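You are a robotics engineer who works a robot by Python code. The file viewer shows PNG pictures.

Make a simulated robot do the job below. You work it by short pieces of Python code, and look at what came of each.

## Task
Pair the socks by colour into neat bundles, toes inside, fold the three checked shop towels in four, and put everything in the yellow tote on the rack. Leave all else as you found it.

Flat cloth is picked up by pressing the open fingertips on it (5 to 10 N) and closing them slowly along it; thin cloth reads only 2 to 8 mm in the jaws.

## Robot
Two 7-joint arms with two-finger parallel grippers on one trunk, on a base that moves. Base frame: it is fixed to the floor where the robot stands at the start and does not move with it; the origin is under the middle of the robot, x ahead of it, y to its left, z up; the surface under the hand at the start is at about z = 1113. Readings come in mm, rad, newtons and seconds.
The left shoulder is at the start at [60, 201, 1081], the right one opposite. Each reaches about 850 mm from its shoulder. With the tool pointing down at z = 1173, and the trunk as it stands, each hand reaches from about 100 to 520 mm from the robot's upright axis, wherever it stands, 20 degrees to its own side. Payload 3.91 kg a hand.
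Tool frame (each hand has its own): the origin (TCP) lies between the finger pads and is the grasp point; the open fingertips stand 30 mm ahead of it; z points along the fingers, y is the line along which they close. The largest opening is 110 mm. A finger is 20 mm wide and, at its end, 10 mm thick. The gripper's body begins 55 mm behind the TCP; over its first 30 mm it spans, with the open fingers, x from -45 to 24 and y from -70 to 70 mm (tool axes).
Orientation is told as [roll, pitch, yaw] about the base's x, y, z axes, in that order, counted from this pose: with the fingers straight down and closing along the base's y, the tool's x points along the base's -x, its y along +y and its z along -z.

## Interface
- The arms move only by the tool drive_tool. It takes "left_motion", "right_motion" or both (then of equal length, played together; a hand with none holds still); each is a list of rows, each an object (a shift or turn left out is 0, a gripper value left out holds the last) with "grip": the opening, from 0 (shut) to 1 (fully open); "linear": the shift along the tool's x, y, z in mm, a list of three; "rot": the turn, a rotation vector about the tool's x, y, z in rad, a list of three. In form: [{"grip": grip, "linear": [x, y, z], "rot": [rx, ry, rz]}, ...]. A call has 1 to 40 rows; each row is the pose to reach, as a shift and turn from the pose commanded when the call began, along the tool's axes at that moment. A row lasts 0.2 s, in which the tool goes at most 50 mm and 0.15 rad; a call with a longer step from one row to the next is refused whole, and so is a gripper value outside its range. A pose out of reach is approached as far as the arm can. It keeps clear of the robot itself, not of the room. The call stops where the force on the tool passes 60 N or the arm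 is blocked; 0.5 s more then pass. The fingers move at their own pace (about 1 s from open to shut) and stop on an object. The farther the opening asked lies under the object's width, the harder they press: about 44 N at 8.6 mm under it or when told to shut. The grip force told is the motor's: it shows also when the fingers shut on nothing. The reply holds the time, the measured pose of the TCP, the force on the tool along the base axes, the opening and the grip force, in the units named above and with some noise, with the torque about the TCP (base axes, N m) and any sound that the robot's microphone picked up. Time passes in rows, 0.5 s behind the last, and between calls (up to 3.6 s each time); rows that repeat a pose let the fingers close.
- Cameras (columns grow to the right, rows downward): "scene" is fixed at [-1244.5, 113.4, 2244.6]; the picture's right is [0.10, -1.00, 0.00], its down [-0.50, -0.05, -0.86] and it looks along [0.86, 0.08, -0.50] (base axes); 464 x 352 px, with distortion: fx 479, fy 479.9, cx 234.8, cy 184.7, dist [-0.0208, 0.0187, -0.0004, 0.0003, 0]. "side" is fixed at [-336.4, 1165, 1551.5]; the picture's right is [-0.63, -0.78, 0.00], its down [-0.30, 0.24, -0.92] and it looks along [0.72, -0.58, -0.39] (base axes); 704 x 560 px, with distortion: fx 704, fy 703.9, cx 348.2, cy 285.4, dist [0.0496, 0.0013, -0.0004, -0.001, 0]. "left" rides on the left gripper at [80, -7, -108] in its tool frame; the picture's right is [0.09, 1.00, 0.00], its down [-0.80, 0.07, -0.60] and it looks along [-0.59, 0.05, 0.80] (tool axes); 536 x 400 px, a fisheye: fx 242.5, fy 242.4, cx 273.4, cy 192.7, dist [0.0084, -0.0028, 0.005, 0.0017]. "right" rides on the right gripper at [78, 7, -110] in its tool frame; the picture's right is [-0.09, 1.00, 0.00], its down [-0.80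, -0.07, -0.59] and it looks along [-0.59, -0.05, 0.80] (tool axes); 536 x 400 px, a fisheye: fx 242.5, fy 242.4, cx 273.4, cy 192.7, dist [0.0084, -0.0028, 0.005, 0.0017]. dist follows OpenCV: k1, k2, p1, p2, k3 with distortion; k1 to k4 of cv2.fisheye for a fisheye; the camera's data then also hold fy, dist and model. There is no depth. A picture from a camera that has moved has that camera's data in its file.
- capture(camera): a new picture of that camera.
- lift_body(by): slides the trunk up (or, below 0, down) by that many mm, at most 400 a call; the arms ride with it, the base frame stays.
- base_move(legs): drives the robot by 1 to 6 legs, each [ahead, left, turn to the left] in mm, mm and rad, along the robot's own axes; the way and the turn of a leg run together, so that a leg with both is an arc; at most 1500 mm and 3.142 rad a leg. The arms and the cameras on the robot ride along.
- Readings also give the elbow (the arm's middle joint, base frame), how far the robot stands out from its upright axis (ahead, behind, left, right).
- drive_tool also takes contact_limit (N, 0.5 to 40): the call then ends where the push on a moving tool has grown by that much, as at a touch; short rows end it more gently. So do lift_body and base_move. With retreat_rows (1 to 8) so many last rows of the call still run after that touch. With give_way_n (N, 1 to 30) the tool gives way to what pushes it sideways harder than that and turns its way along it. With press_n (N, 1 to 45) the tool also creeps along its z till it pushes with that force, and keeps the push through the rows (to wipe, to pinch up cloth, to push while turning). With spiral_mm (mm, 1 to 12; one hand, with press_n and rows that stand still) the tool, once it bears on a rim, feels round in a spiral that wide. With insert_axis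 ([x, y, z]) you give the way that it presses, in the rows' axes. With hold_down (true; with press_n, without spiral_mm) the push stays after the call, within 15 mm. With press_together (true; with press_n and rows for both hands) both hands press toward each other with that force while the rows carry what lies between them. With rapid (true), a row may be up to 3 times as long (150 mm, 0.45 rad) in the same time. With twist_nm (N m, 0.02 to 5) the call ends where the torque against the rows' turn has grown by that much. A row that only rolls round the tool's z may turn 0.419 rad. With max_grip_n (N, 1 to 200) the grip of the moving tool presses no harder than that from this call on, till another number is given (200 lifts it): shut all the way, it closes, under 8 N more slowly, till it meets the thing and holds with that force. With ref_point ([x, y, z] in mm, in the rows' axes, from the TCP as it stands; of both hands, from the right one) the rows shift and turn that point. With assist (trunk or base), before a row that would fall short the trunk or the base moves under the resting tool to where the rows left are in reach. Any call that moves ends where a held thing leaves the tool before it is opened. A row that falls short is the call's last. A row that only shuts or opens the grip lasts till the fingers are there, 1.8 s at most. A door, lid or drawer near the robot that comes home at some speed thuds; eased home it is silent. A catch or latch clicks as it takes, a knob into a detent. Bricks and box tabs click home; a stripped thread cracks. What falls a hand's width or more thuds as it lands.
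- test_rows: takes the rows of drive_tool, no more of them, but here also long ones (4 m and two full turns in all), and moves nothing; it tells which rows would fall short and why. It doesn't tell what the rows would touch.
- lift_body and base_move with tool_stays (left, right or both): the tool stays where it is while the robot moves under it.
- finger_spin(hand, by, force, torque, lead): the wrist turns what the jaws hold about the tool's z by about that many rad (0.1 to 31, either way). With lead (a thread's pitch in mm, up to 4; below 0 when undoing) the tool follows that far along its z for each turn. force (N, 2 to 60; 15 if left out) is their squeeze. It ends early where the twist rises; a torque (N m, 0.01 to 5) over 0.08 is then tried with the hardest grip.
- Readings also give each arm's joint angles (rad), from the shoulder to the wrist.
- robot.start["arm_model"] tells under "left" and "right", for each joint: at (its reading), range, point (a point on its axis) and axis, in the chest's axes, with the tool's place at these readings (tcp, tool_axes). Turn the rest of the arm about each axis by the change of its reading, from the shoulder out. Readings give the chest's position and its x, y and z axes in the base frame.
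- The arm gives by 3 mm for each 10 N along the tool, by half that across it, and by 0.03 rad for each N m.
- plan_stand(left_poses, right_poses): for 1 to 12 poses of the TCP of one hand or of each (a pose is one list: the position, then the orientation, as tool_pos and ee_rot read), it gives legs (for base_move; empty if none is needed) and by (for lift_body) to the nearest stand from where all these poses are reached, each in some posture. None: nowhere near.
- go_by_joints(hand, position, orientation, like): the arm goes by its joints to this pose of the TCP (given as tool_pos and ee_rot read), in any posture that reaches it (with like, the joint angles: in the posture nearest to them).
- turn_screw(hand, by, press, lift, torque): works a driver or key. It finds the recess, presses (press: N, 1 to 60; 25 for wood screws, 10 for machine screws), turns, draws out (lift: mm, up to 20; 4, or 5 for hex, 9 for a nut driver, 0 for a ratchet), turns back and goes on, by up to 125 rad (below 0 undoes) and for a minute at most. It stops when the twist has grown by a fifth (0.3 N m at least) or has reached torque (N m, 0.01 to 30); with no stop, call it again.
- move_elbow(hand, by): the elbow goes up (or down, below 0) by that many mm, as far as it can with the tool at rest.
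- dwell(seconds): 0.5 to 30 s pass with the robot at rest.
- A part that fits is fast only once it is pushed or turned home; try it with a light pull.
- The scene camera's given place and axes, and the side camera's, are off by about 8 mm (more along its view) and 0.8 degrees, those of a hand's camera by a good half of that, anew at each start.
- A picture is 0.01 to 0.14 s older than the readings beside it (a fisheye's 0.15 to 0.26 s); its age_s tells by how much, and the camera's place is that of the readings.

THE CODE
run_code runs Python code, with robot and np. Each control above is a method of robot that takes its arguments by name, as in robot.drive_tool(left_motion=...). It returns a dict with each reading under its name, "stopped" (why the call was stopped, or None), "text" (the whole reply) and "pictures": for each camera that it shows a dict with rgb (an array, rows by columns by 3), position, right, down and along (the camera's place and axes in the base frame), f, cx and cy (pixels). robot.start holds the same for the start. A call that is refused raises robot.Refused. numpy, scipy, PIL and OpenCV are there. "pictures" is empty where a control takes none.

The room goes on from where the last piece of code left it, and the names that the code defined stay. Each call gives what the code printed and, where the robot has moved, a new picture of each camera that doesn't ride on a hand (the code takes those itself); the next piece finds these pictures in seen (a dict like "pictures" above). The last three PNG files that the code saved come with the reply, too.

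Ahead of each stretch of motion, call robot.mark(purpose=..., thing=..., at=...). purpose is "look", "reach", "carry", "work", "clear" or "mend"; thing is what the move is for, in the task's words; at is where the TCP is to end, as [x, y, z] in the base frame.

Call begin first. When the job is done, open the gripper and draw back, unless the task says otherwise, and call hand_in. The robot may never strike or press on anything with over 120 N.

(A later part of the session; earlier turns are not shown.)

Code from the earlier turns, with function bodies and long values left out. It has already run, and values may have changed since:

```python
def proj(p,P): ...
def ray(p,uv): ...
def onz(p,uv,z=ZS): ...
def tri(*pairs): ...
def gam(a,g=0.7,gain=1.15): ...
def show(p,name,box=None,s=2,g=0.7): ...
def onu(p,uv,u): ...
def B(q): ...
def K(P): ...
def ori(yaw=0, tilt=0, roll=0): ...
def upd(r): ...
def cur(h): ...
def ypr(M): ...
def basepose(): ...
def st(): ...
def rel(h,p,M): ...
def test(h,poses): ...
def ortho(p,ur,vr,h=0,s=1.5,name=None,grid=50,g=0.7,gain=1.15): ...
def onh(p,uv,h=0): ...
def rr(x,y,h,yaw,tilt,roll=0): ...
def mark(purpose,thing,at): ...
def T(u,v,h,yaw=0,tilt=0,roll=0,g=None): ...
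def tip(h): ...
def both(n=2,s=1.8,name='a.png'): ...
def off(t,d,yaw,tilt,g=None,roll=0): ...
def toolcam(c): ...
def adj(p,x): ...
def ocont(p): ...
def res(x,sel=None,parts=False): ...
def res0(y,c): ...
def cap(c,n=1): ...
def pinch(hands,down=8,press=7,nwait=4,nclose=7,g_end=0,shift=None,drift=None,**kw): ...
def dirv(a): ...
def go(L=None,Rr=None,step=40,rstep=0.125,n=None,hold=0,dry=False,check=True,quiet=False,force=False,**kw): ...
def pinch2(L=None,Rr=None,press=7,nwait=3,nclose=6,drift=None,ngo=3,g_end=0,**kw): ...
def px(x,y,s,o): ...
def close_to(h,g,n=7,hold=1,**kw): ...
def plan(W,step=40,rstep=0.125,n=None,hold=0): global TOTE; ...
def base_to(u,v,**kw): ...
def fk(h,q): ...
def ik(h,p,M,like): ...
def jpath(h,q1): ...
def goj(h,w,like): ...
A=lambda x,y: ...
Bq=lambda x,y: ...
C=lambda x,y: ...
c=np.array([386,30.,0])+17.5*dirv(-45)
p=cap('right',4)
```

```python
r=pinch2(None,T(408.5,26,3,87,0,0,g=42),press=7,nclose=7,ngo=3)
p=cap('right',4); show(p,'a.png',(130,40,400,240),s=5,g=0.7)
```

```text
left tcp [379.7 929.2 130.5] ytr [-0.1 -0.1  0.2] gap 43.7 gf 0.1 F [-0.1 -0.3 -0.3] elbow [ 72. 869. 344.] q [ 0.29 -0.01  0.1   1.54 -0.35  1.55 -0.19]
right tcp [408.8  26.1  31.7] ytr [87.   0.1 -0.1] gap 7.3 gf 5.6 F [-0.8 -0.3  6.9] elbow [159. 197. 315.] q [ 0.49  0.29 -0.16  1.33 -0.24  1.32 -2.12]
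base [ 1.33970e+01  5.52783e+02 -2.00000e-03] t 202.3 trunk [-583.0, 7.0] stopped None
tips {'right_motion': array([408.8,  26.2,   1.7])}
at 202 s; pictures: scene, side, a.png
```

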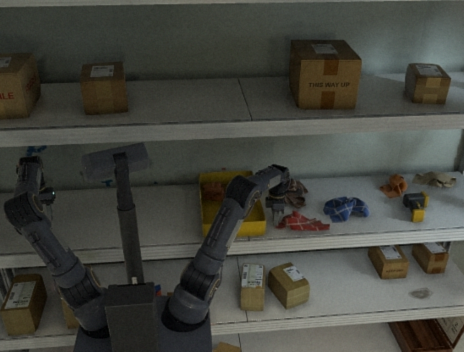

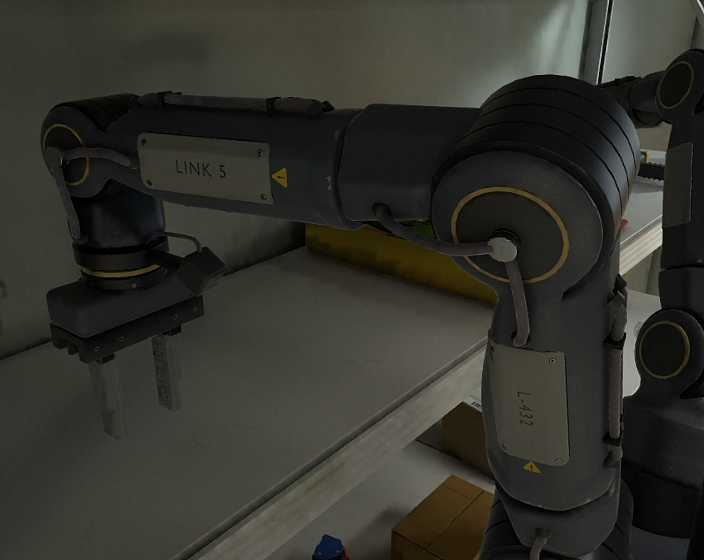

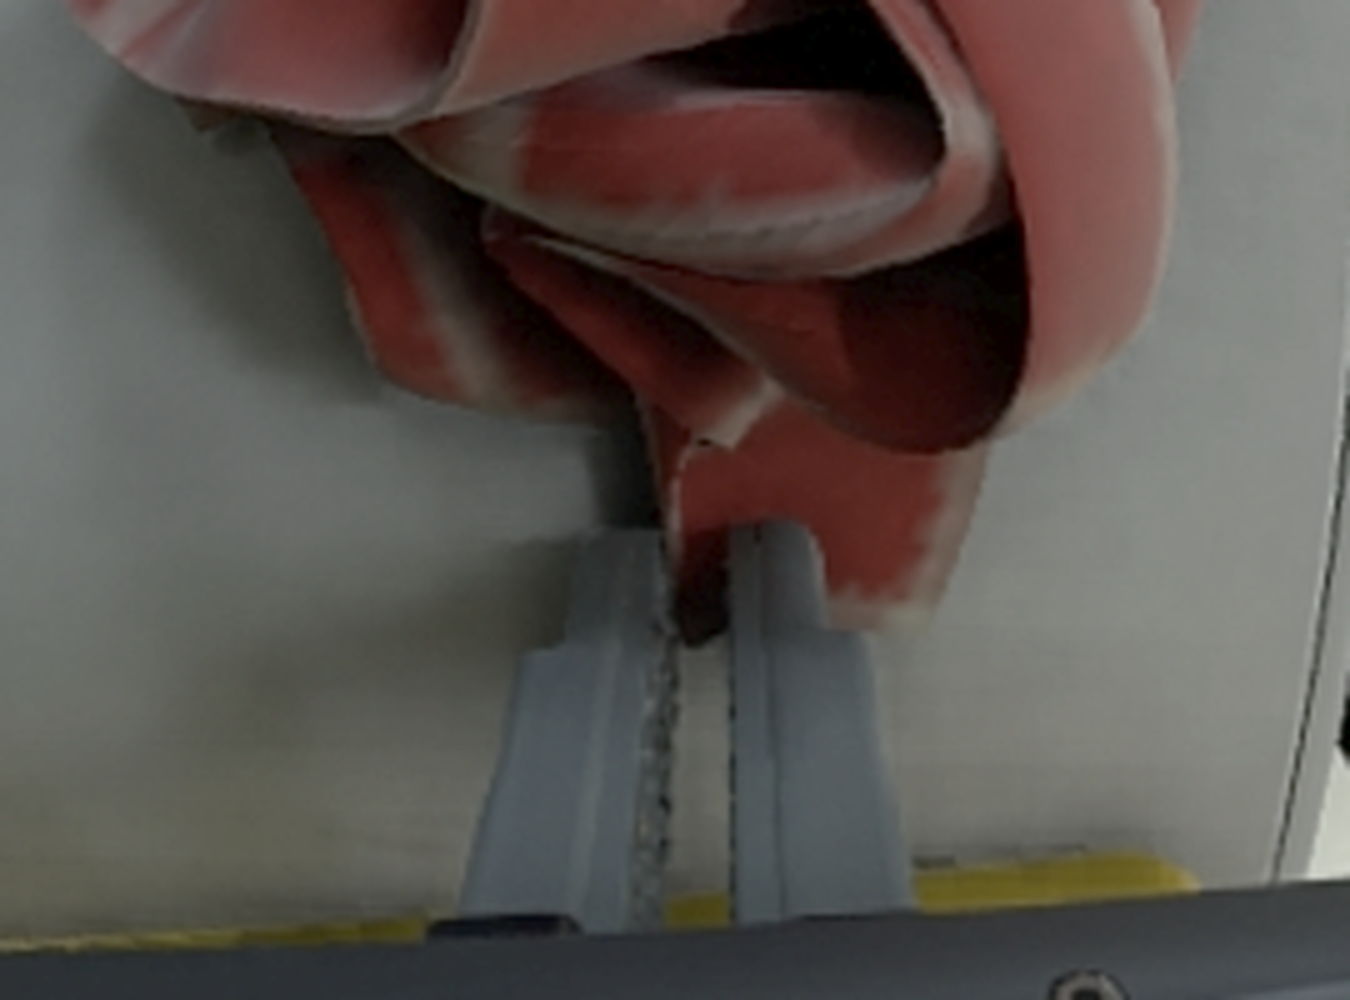

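```python
mark('carry','red towel',(400,640,260))
go(None,[T(408,24,25,87,0,g=0),T(405,0,110,60,0,g=0)],step=25,hold=0)
p=cap('right',4); show(p,'a.png',None,s=2.4,g=0.7)
show(cap('scene',3),'b.png',(230,130,380,250),s=7)
```

```text
left tcp [379.6 928.7 130.7] ytr [-0.1 -0.1  0.2] gap 43.7 gf 0.0 F [-0.1  0.  -0.4] elbow [ 72. 869. 344.] q [ 0.29 -0.01  0.1   1.54 -0.35  1.55 -0.19]
right tcp [ 4.041e+02 -3.000e-01  1.380e+02] ytr [60.   0.2  0.2] gap 2.1 gf 37.8 F [-0.6 -0.2  1. ] elbow [164. 199. 314.] q [ 0.46  0.3  -0.21  0.96 -0.21  1.67 -1.74]
base [ 1.33970e+01  5.52783e+02 -2.00000e-03] t 204.2 trunk [-583.0, 7.0] stopped None
at 204 s; pictures: scene, side, a.png, b.png
```

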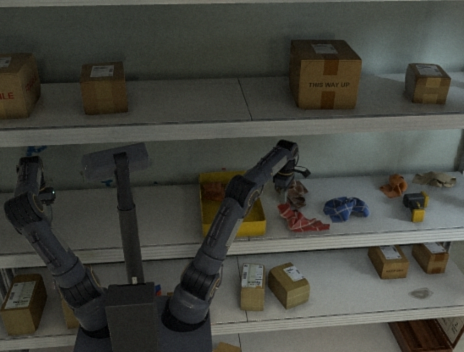

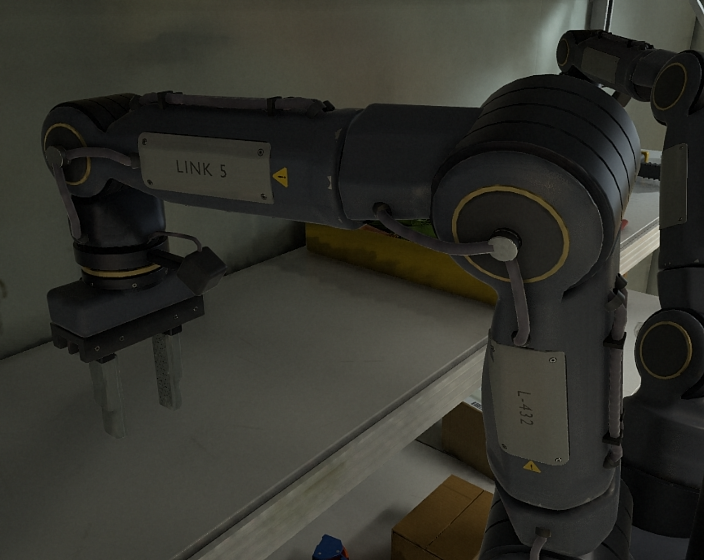

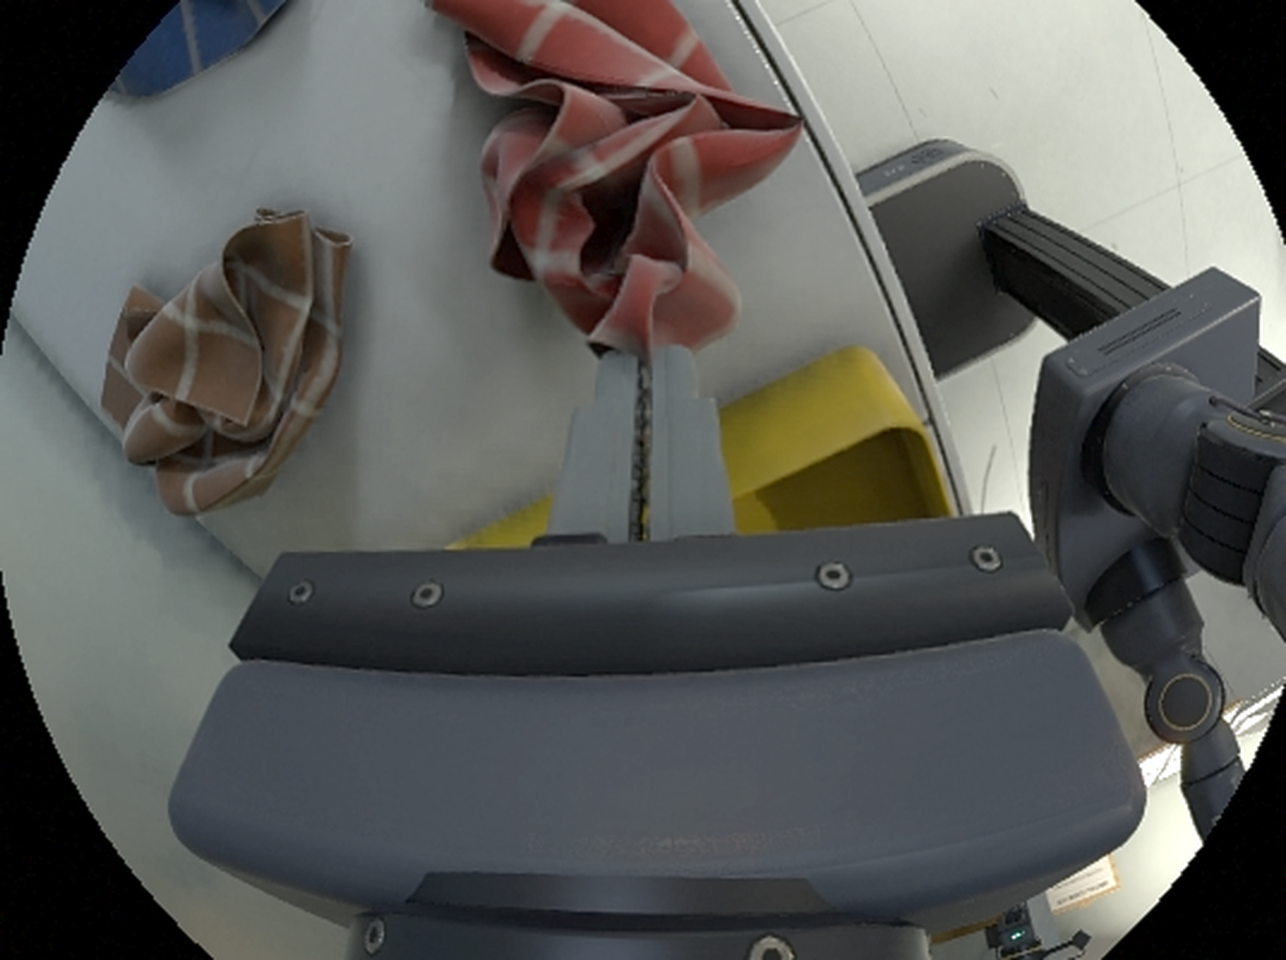

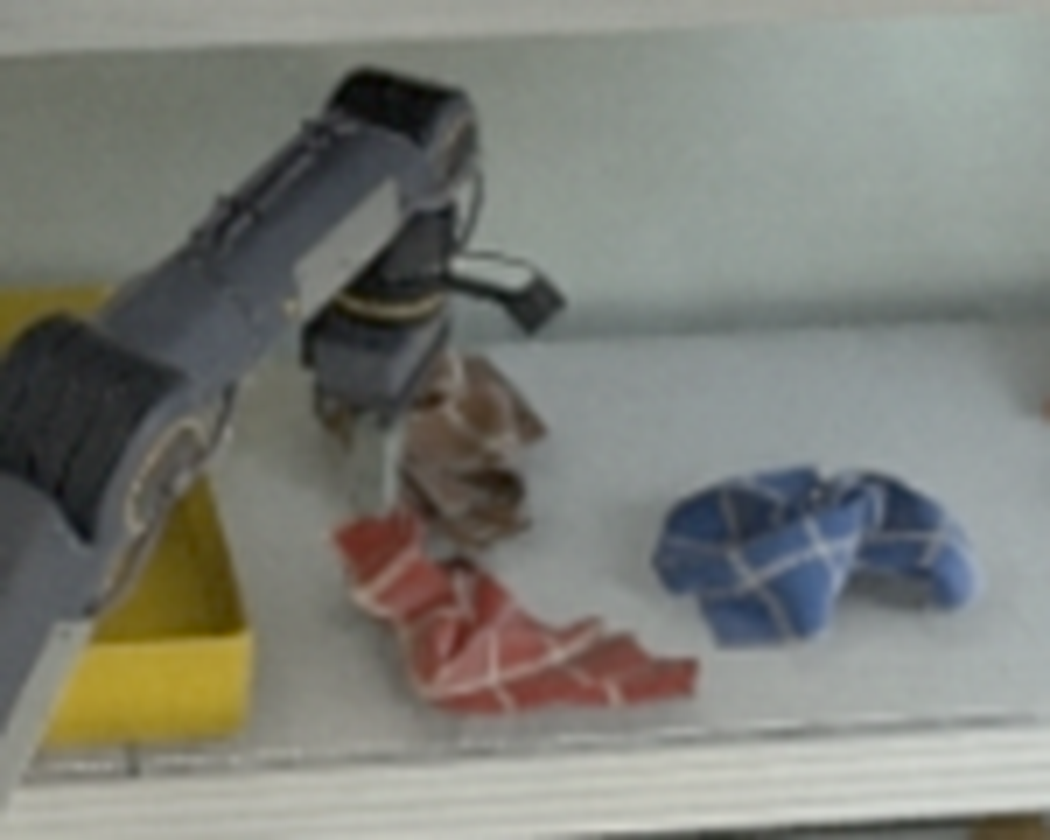

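```python
Rw=[T(408,-25,190,50,0,-38),T(405,-10,272,48,0,-64),T(400,190,278,68,0,-66),T(430,420,278,100,0,-66),T(490,610,275,122,0,-65)]
go(None,Rw,dry=True)
```

```text
29 rows: every row is in reach
at 204 s; pictures: scene, side
```

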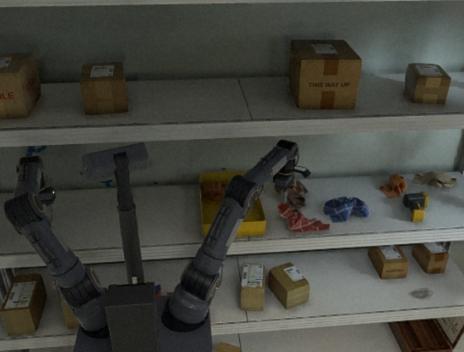

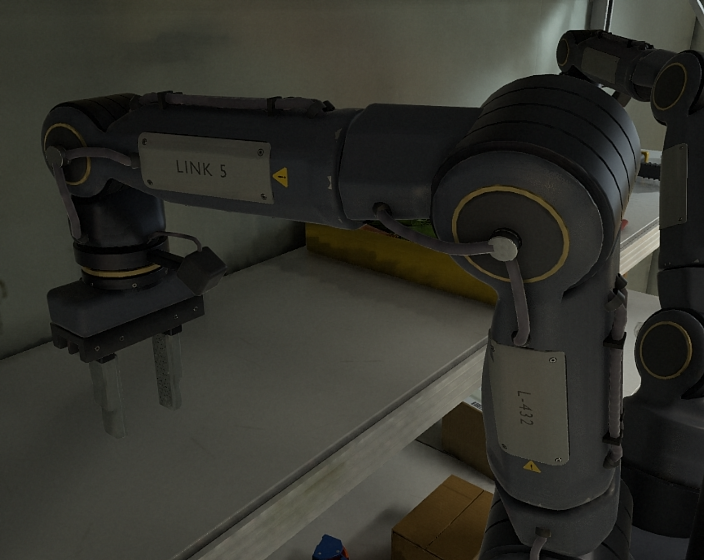

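```python
go(None,Rw[:2])
p=cap('right',3); show(p,'a.png',None,s=2,g=0.7)
show(cap('scene',3),'b.png',(210,120,360,250),s=7)
```

```text
left tcp [379.3 929.1 130.6] ytr [-0.1 -0.1  0.2] gap 43.7 gf 0.0 F [-0.  -0.1 -0.1] elbow [ 72. 869. 344.] q [ 0.29 -0.01  0.1   1.54 -0.35  1.55 -0.19]
right tcp [384.7   8.1 284.8] ytr [ 48.1  -0.2 -64. ] gap 1.8 gf 36.9 F [-0.8 -0.   0.3] elbow [-23. 284. 343.] q [ 0.44 -0.32 -0.02  1.63 -0.68  0.6  -1.18]
base [ 1.33970e+01  5.52783e+02 -2.00000e-03] t 207.5 trunk [-583.0, 7.0] stopped None
at 209 s; pictures: scene, side, a.png, b.png
```

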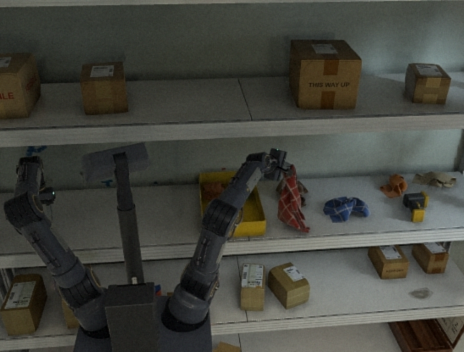

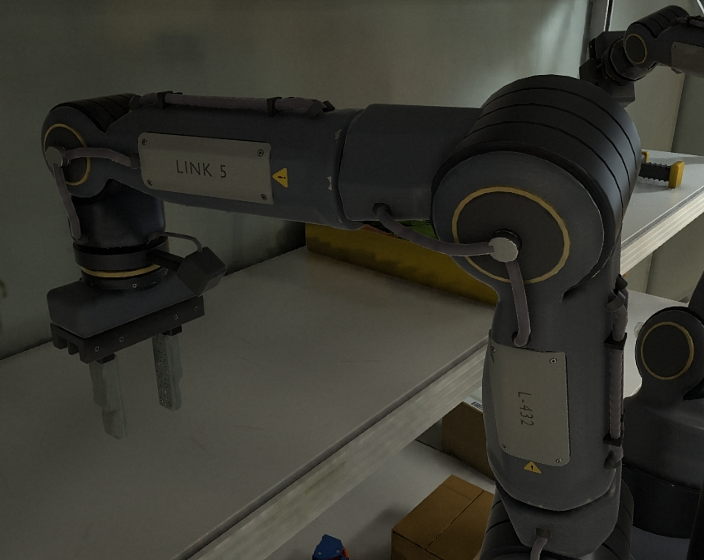

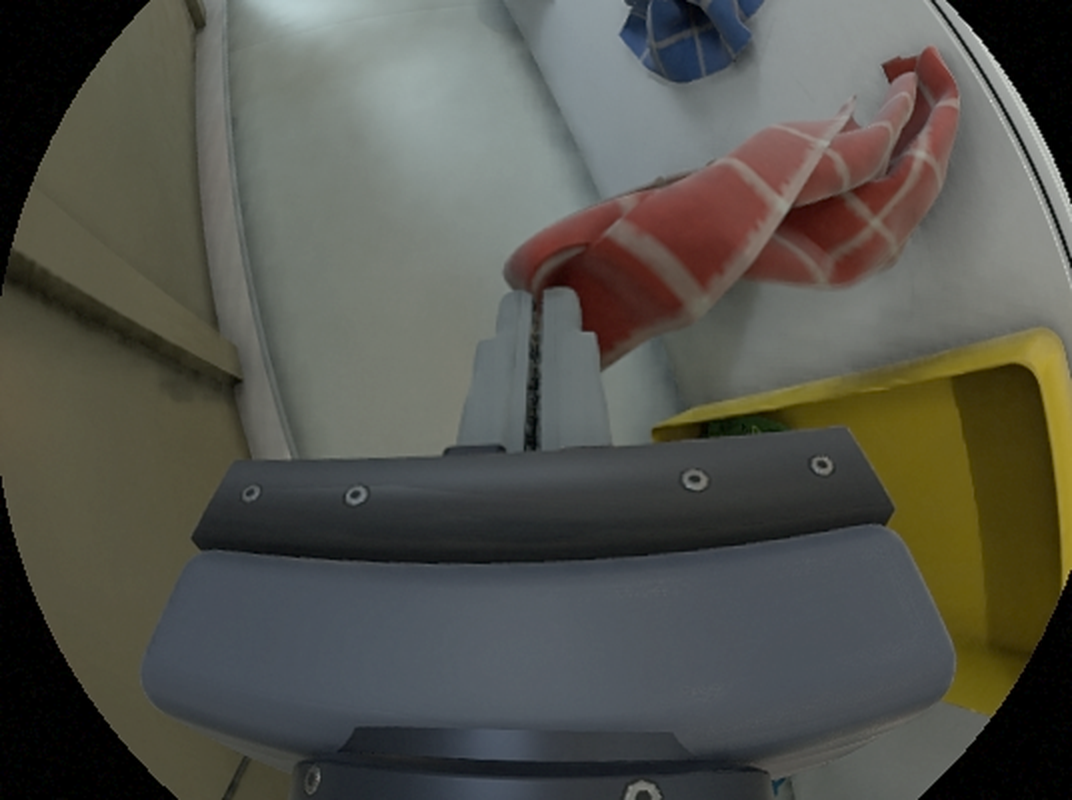

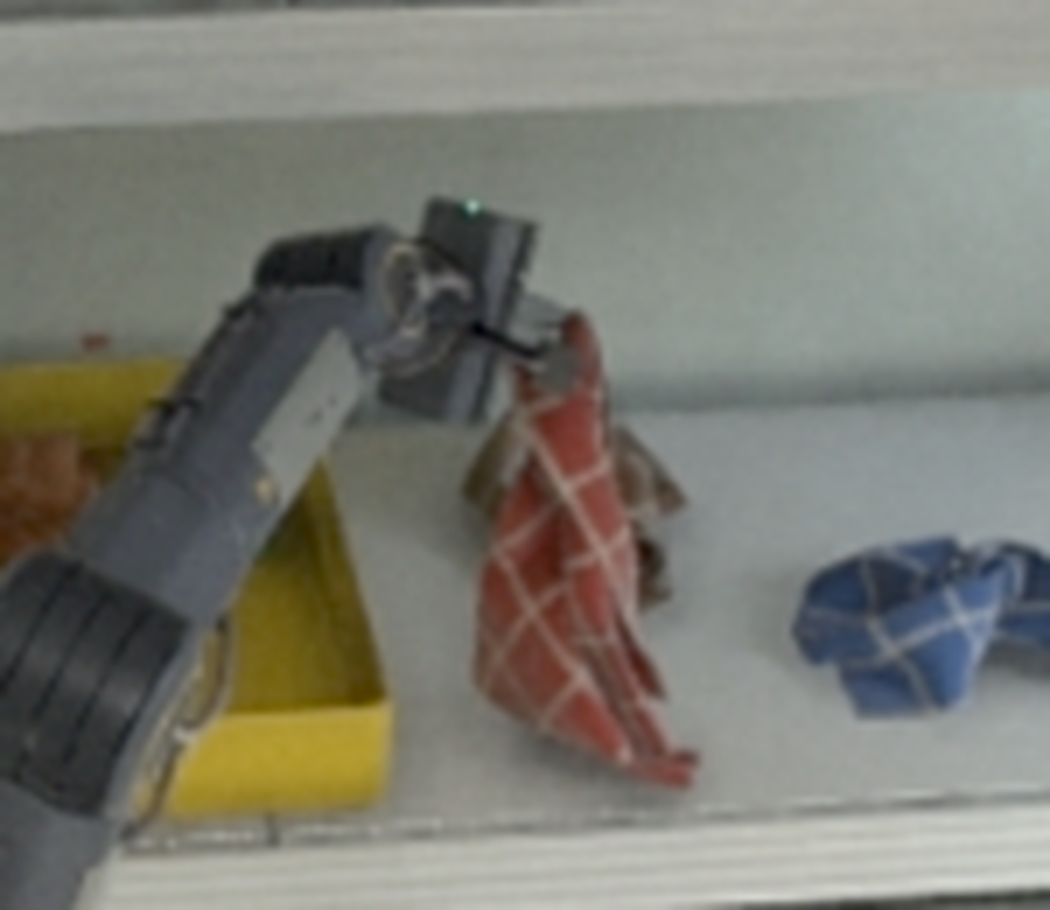

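```python
go(None,Rw[2:],step=36)
P30=both(3)
show(cap('side',3),'b.png',None,s=2,g=0.6)
```

```text
left tcp [379.9 929.9 130.2] ytr [-0.1 -0.1  0.2] gap 43.7 gf 0.0 F [ 0.1 -0.1 -0.3] elbow [ 72. 869. 344.] q [ 0.29 -0.01  0.1   1.54 -0.35  1.54 -0.19]
right tcp [468.9 596.1 287.6] ytr [122.1  -0.4 -65.3] gap 1.8 gf 36.8 F [-0.7 -0.6  0.9] elbow [141. 237. 337.] q [ 0.01  0.2   0.99  1.64 -1.    0.7  -0.86]
base [ 1.33970e+01  5.52783e+02 -2.00000e-03] t 213.9 trunk [-583.0, 7.0] stopped None
at 216 s; pictures: scene, side, a.png, b.png
```

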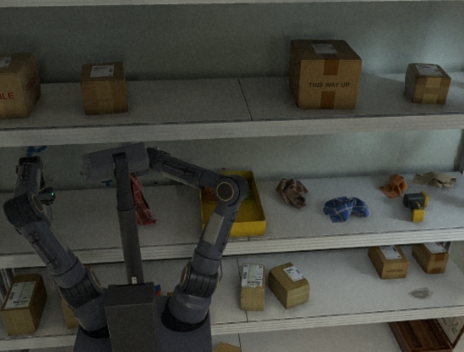

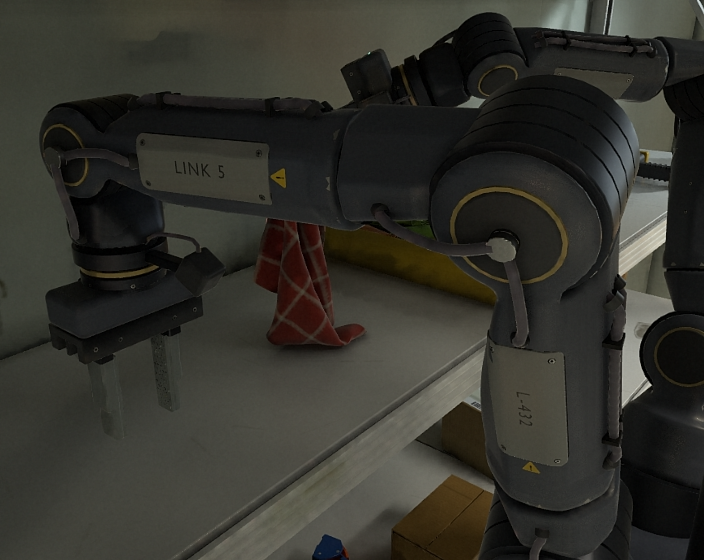

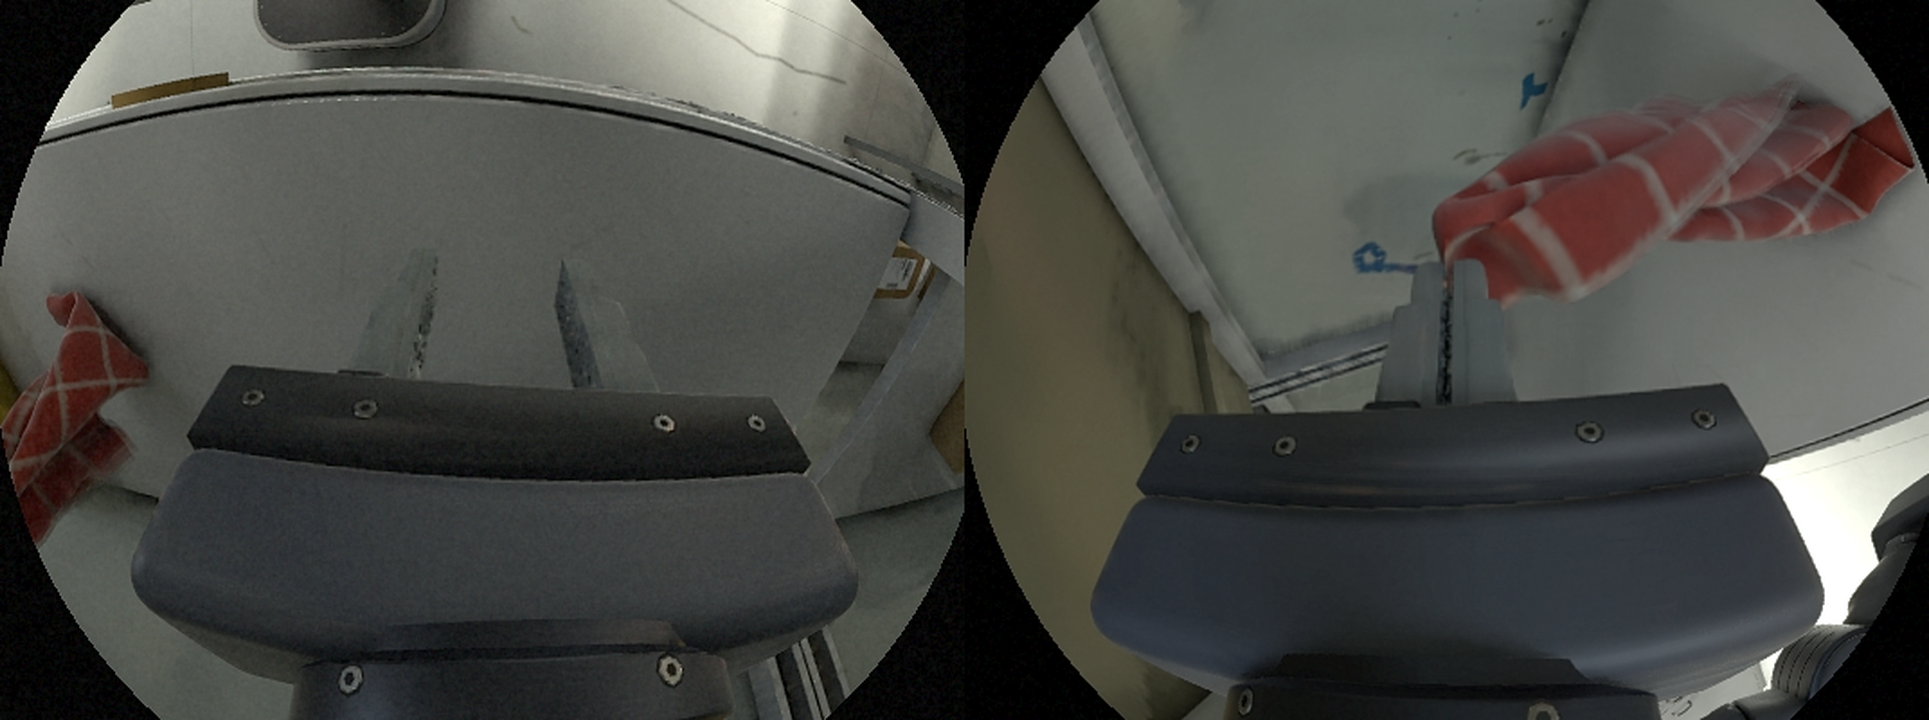

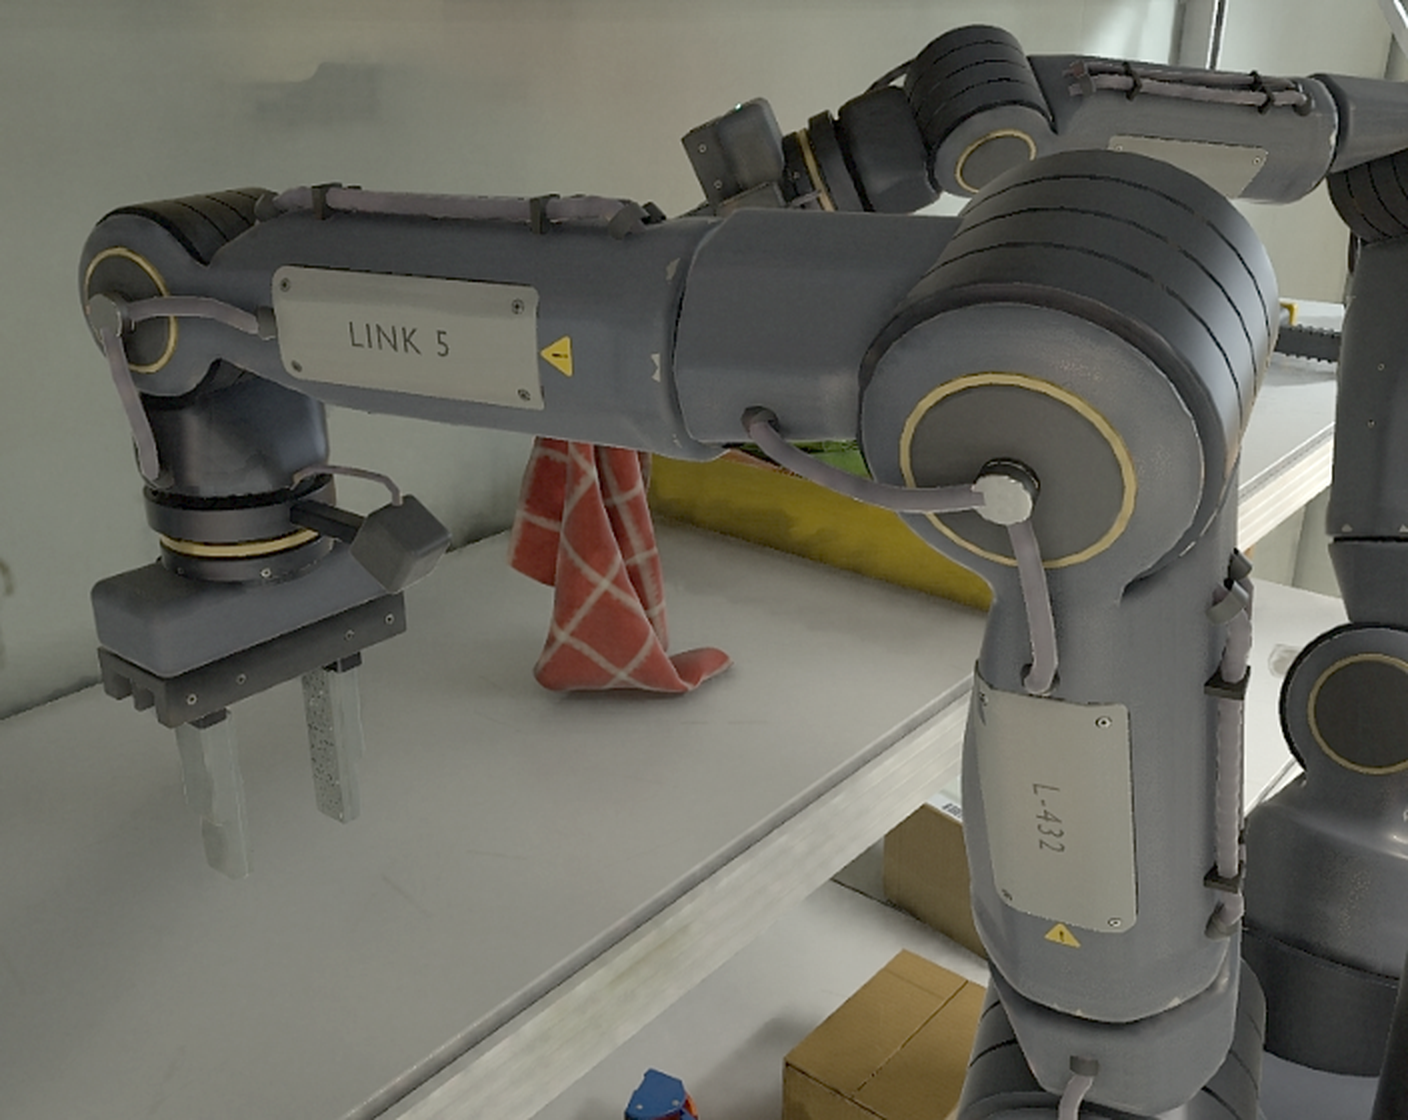

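```python
pr=cap('right',4); pl=cap('left',4); ps=cap('side',4)
show(pr,'a.png',(240,20,536,200),s=5,g=0.6); show(pl,'b.png',(0,140,120,320),s=6,g=0.55); show(ps,'c.png',(230,200,390,360),s=6,g=0.55)
```

```text
at 216 s; pictures: a.png, b.png, c.png
```

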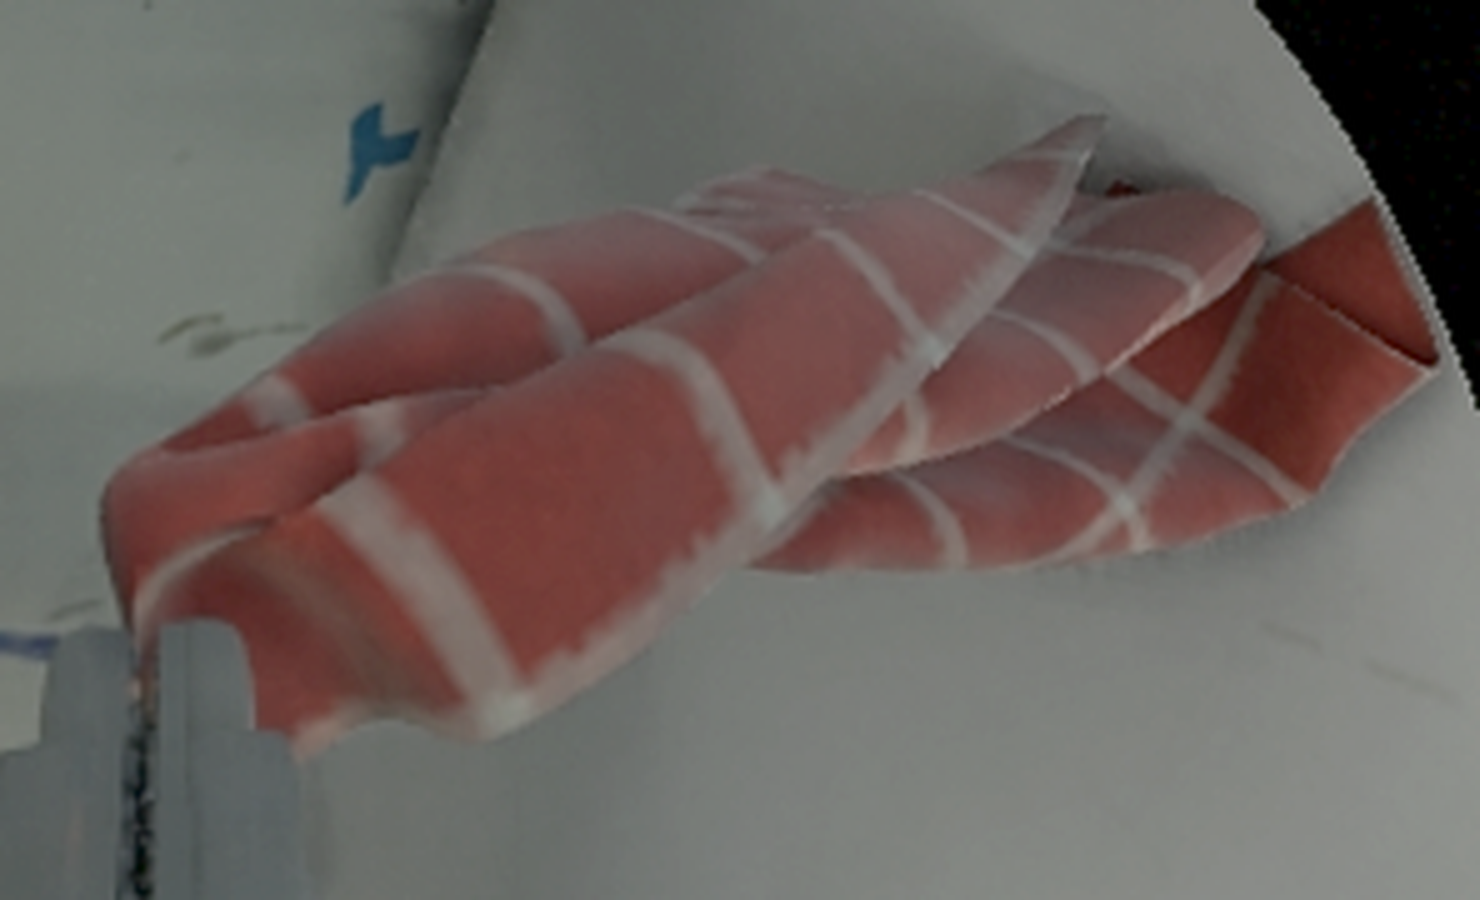

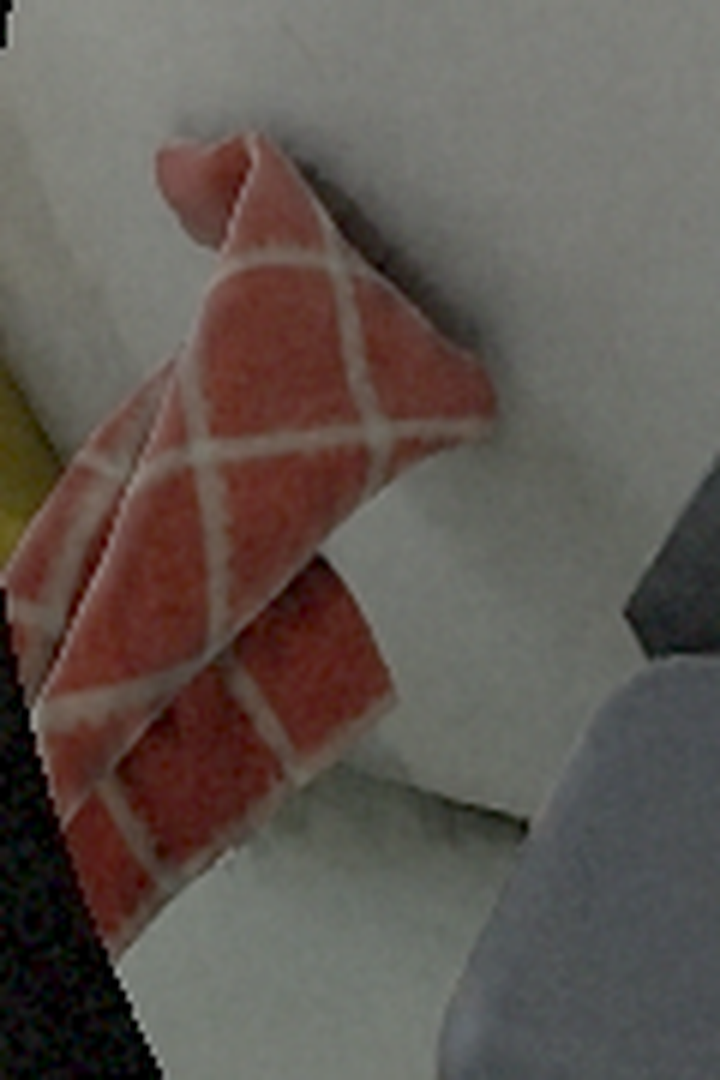

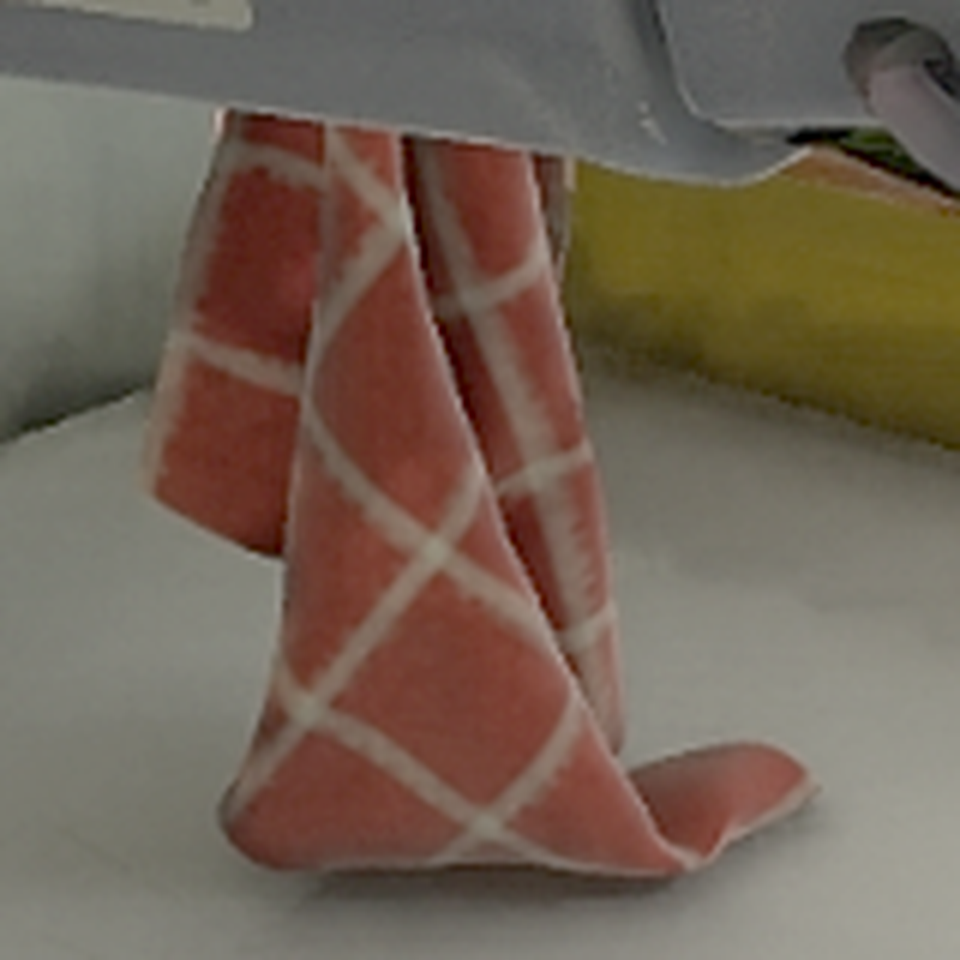

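```python
A=lambda x,y:(pr,px(x,y,5,(240,20))); Bq=lambda x,y:(pl,px(x,y,6,(0,140))); C=lambda x,y:(ps,px(x,y,6,(230,200)))
def T3(**d):
    o={}
    for nm,prs in d.items():
        X,e=tri(*prs); o[nm]=K(X); print(nm,np.round(K(X)),np.round(e,1))
    return o
o=T3(B=[A(765,167),Bq(397,697),C(143,492)],B2=[Bq(397,697),C(143,492)],n1=[Bq(297,782),C(178,340)],n2=[Bq(172,888),C(225,150)],bot=[Bq(322,555),C(280,555)],x1=[Bq(378,435),C(305,712)],x2=[Bq(200,452),C(437,548)],x3=[Bq(340,262),C(483,830)],bulge=[Bq(495,415),C(222,825)],tail=[Bq(160,150),C(818,790)])
print(np.linalg.norm(o['B2']-o['n1']),np.linalg.norm(o['n2']-o['n1']),np.linalg.norm(o['x1']-o['x2']),np.linalg.norm(o['x1']-o['x3']))
print(K(pr['position']),K(pl['position']),K(ps['position']))
```

```text
B [591. 602.  70.] [0.1 1.  1.1]
B2 [605. 587.  61.] [0.2 0.2]
n1 [581. 597. 109.] [0.6 0.6]
n2 [565. 595. 156.] [0.1 0.1]
bot [529. 618.  75.] [1.7 1.7]
x1 [511. 630.  48.] [0.9 0.9]
x2 [483. 616.  89.] [1.4 1.4]
x3 [481. 607.  19.] [1.4 1.4]
bulge [528. 641.  18.] [1.9 1.9]
tail [461. 513.  -0.] [0.9 0.9]
54.35696813471052 49.75573961073495 51.4647574172558 47.167355451416284
[420.90321396 477.68211021 327.09104945] [305.97448213 920.90239966 242.0438119 ] [ -80.25296526 1213.21275462  442.13517412]
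at 216 s; pictures: none, as the robot has not moved
```

```python
Rw=[T(462,608,277,160,0,-66),T(430,600,280,199,0,-67)]
Lw=[T(440,880,108,45,-32),T(478,800,112,80,-66,g=50)]
go(Lw,Rw,dry=True)
```

```text
18 rows: left hand would fall short: row 9, 10, 11, 12, 13, 14, 15, 16, 17 (row 9: joint 6 at its end (1 is at the shoulder); short by 8.0 mm and 0.087 rad; another posture of the arm reaches the last pose; with assist the robot looks for a place from which the rows are in reach)
at 216 s; pictures: scene, side
```

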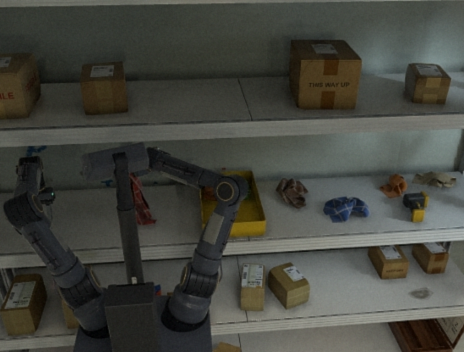

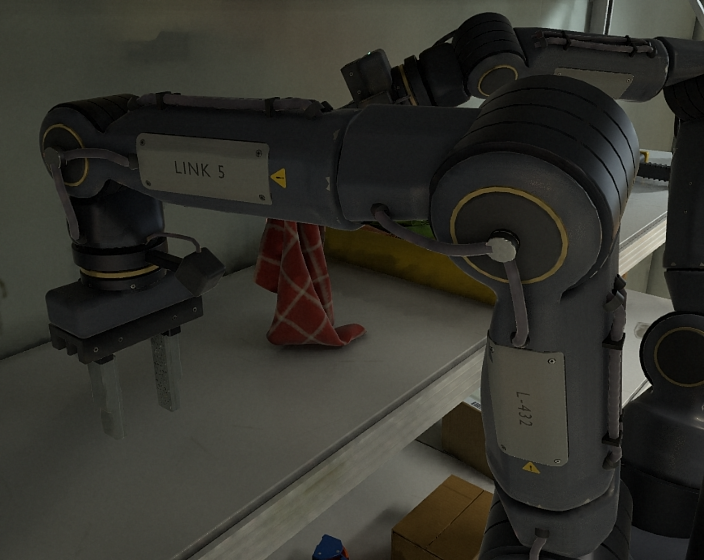

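```python
def tryg(L,Rr,**k):
    W={}
    if L: W['left']=L
    if Rr: W['right']=Rr
    t=robot.test_rows(**plan(W,**k))['text']; return 'OK' if 'every row is in reach' in t and 'short' not in t else t[:130]
for (ru,rv,ry,ly,lt) in [(430,550,199,90,-66),(410,560,199,92,-60),(400,570,205,95,-60),(410,540,195,85,-60),(400,560,199,85,-55)]:
    b=np.array([ru,rv,70])+101*dirv(ry-127); d=dirv(ly)
    pre=b+70*d; 
    Rw=[T((490+ru)/2,(610+rv)/2,277,(122+ry)/2,0,-66),T(ru,rv,280,ry,0,-67)]
    Lw=[T(410,830,105,ly/2,lt/2),T(pre[0],pre[1],112,ly,lt,g=50)]
    g=b-28*d
    print(ru,rv,ry,ly,lt,np.round(b),tryg(Lw,Rw),'|',tryg(Lw+[T(g[0],g[1],72,ly,lt)],Rw+[Rw[-1]]))
```

```text
430 550 199 90 -66 [461. 646.  70.] OK | OK
410 560 199 92 -60 [441. 656.  70.] OK | OK
400 570 205 95 -60 [421. 669.  70.] OK | OK
410 540 195 85 -60 [448. 634.  70.] OK | OK
400 560 199 85 -55 [431. 656.  70.] OK | OK
at 216 s; pictures: scene, side
```

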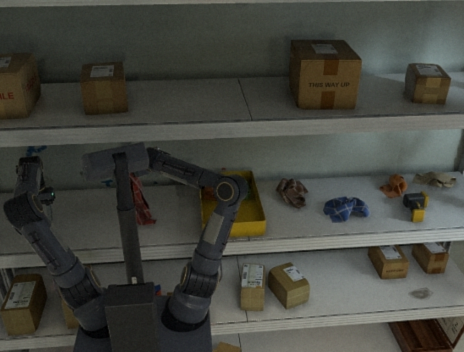

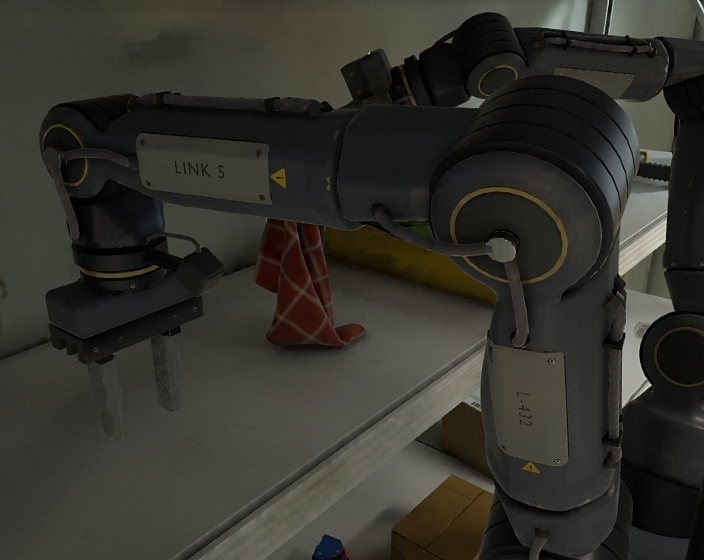

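```python
Rw=[T(460,580,277,161,0,-66),T(425,550,281,201,0,-67)]
Lw=[T(410,830,108,45,-32),T(452,722,115,90,-64,g=50)]
mark('reach','red towel, second corner',(455,645,85))
go(Lw,Rw)
robot.dwell(seconds=0.5) if False else None
```

```text
left tcp [452.3 748.2 128.3] ytr [ 90.9 -63.9   0.5] gap 49.7 gf 0.0 F [-0.2 -0.3 -0.5] elbow [158. 889. 325.] q [0.29 0.26 0.02 1.58 0.73 1.54 1.2 ]
right tcp [434.1 524.  293.6] ytr [-159.     0.2  -66.8] gap 1.8 gf 37.0 F [-0.8 -0.8  1.1] elbow [308. 178. 198.] q [ 0.42  0.86  1.66  1.13 -0.17  1.53 -2.45]
base [ 1.33970e+01  5.52783e+02 -2.00000e-03] t 220.7 trunk [-583.0, 7.0] stopped None
at 221 s; pictures: scene, side
```

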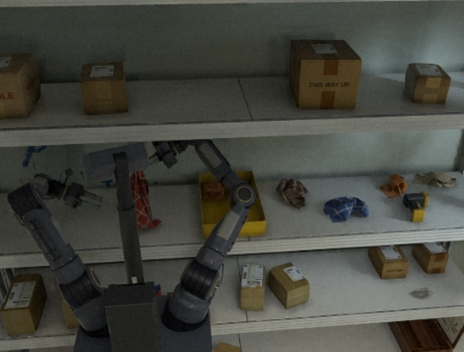

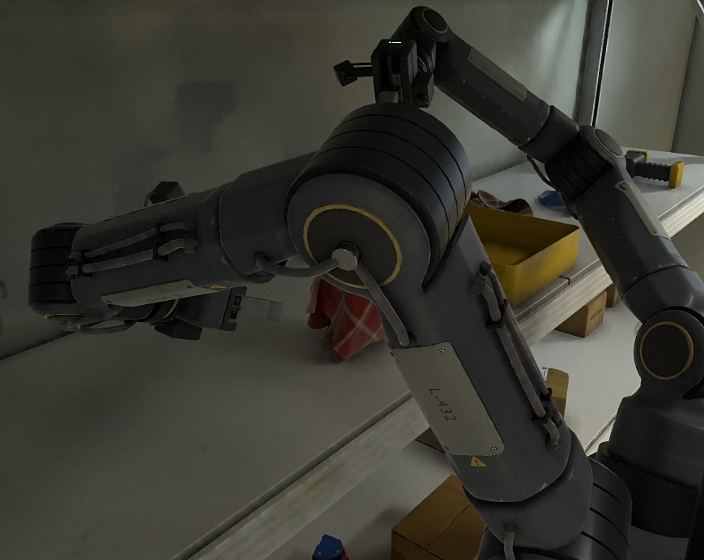

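```python
pr=cap('right',4); pl=cap('left',4); ps=cap('side',4)
show(pr,'a.png',(240,20,536,260),s=4,g=0.6); show(pl,'b.png',(130,0,400,220),s=5,g=0.55); show(ps,'c.png',(230,140,450,380),s=4.5,g=0.55)
```

```text
at 222 s; pictures: a.png, b.png, c.png
```

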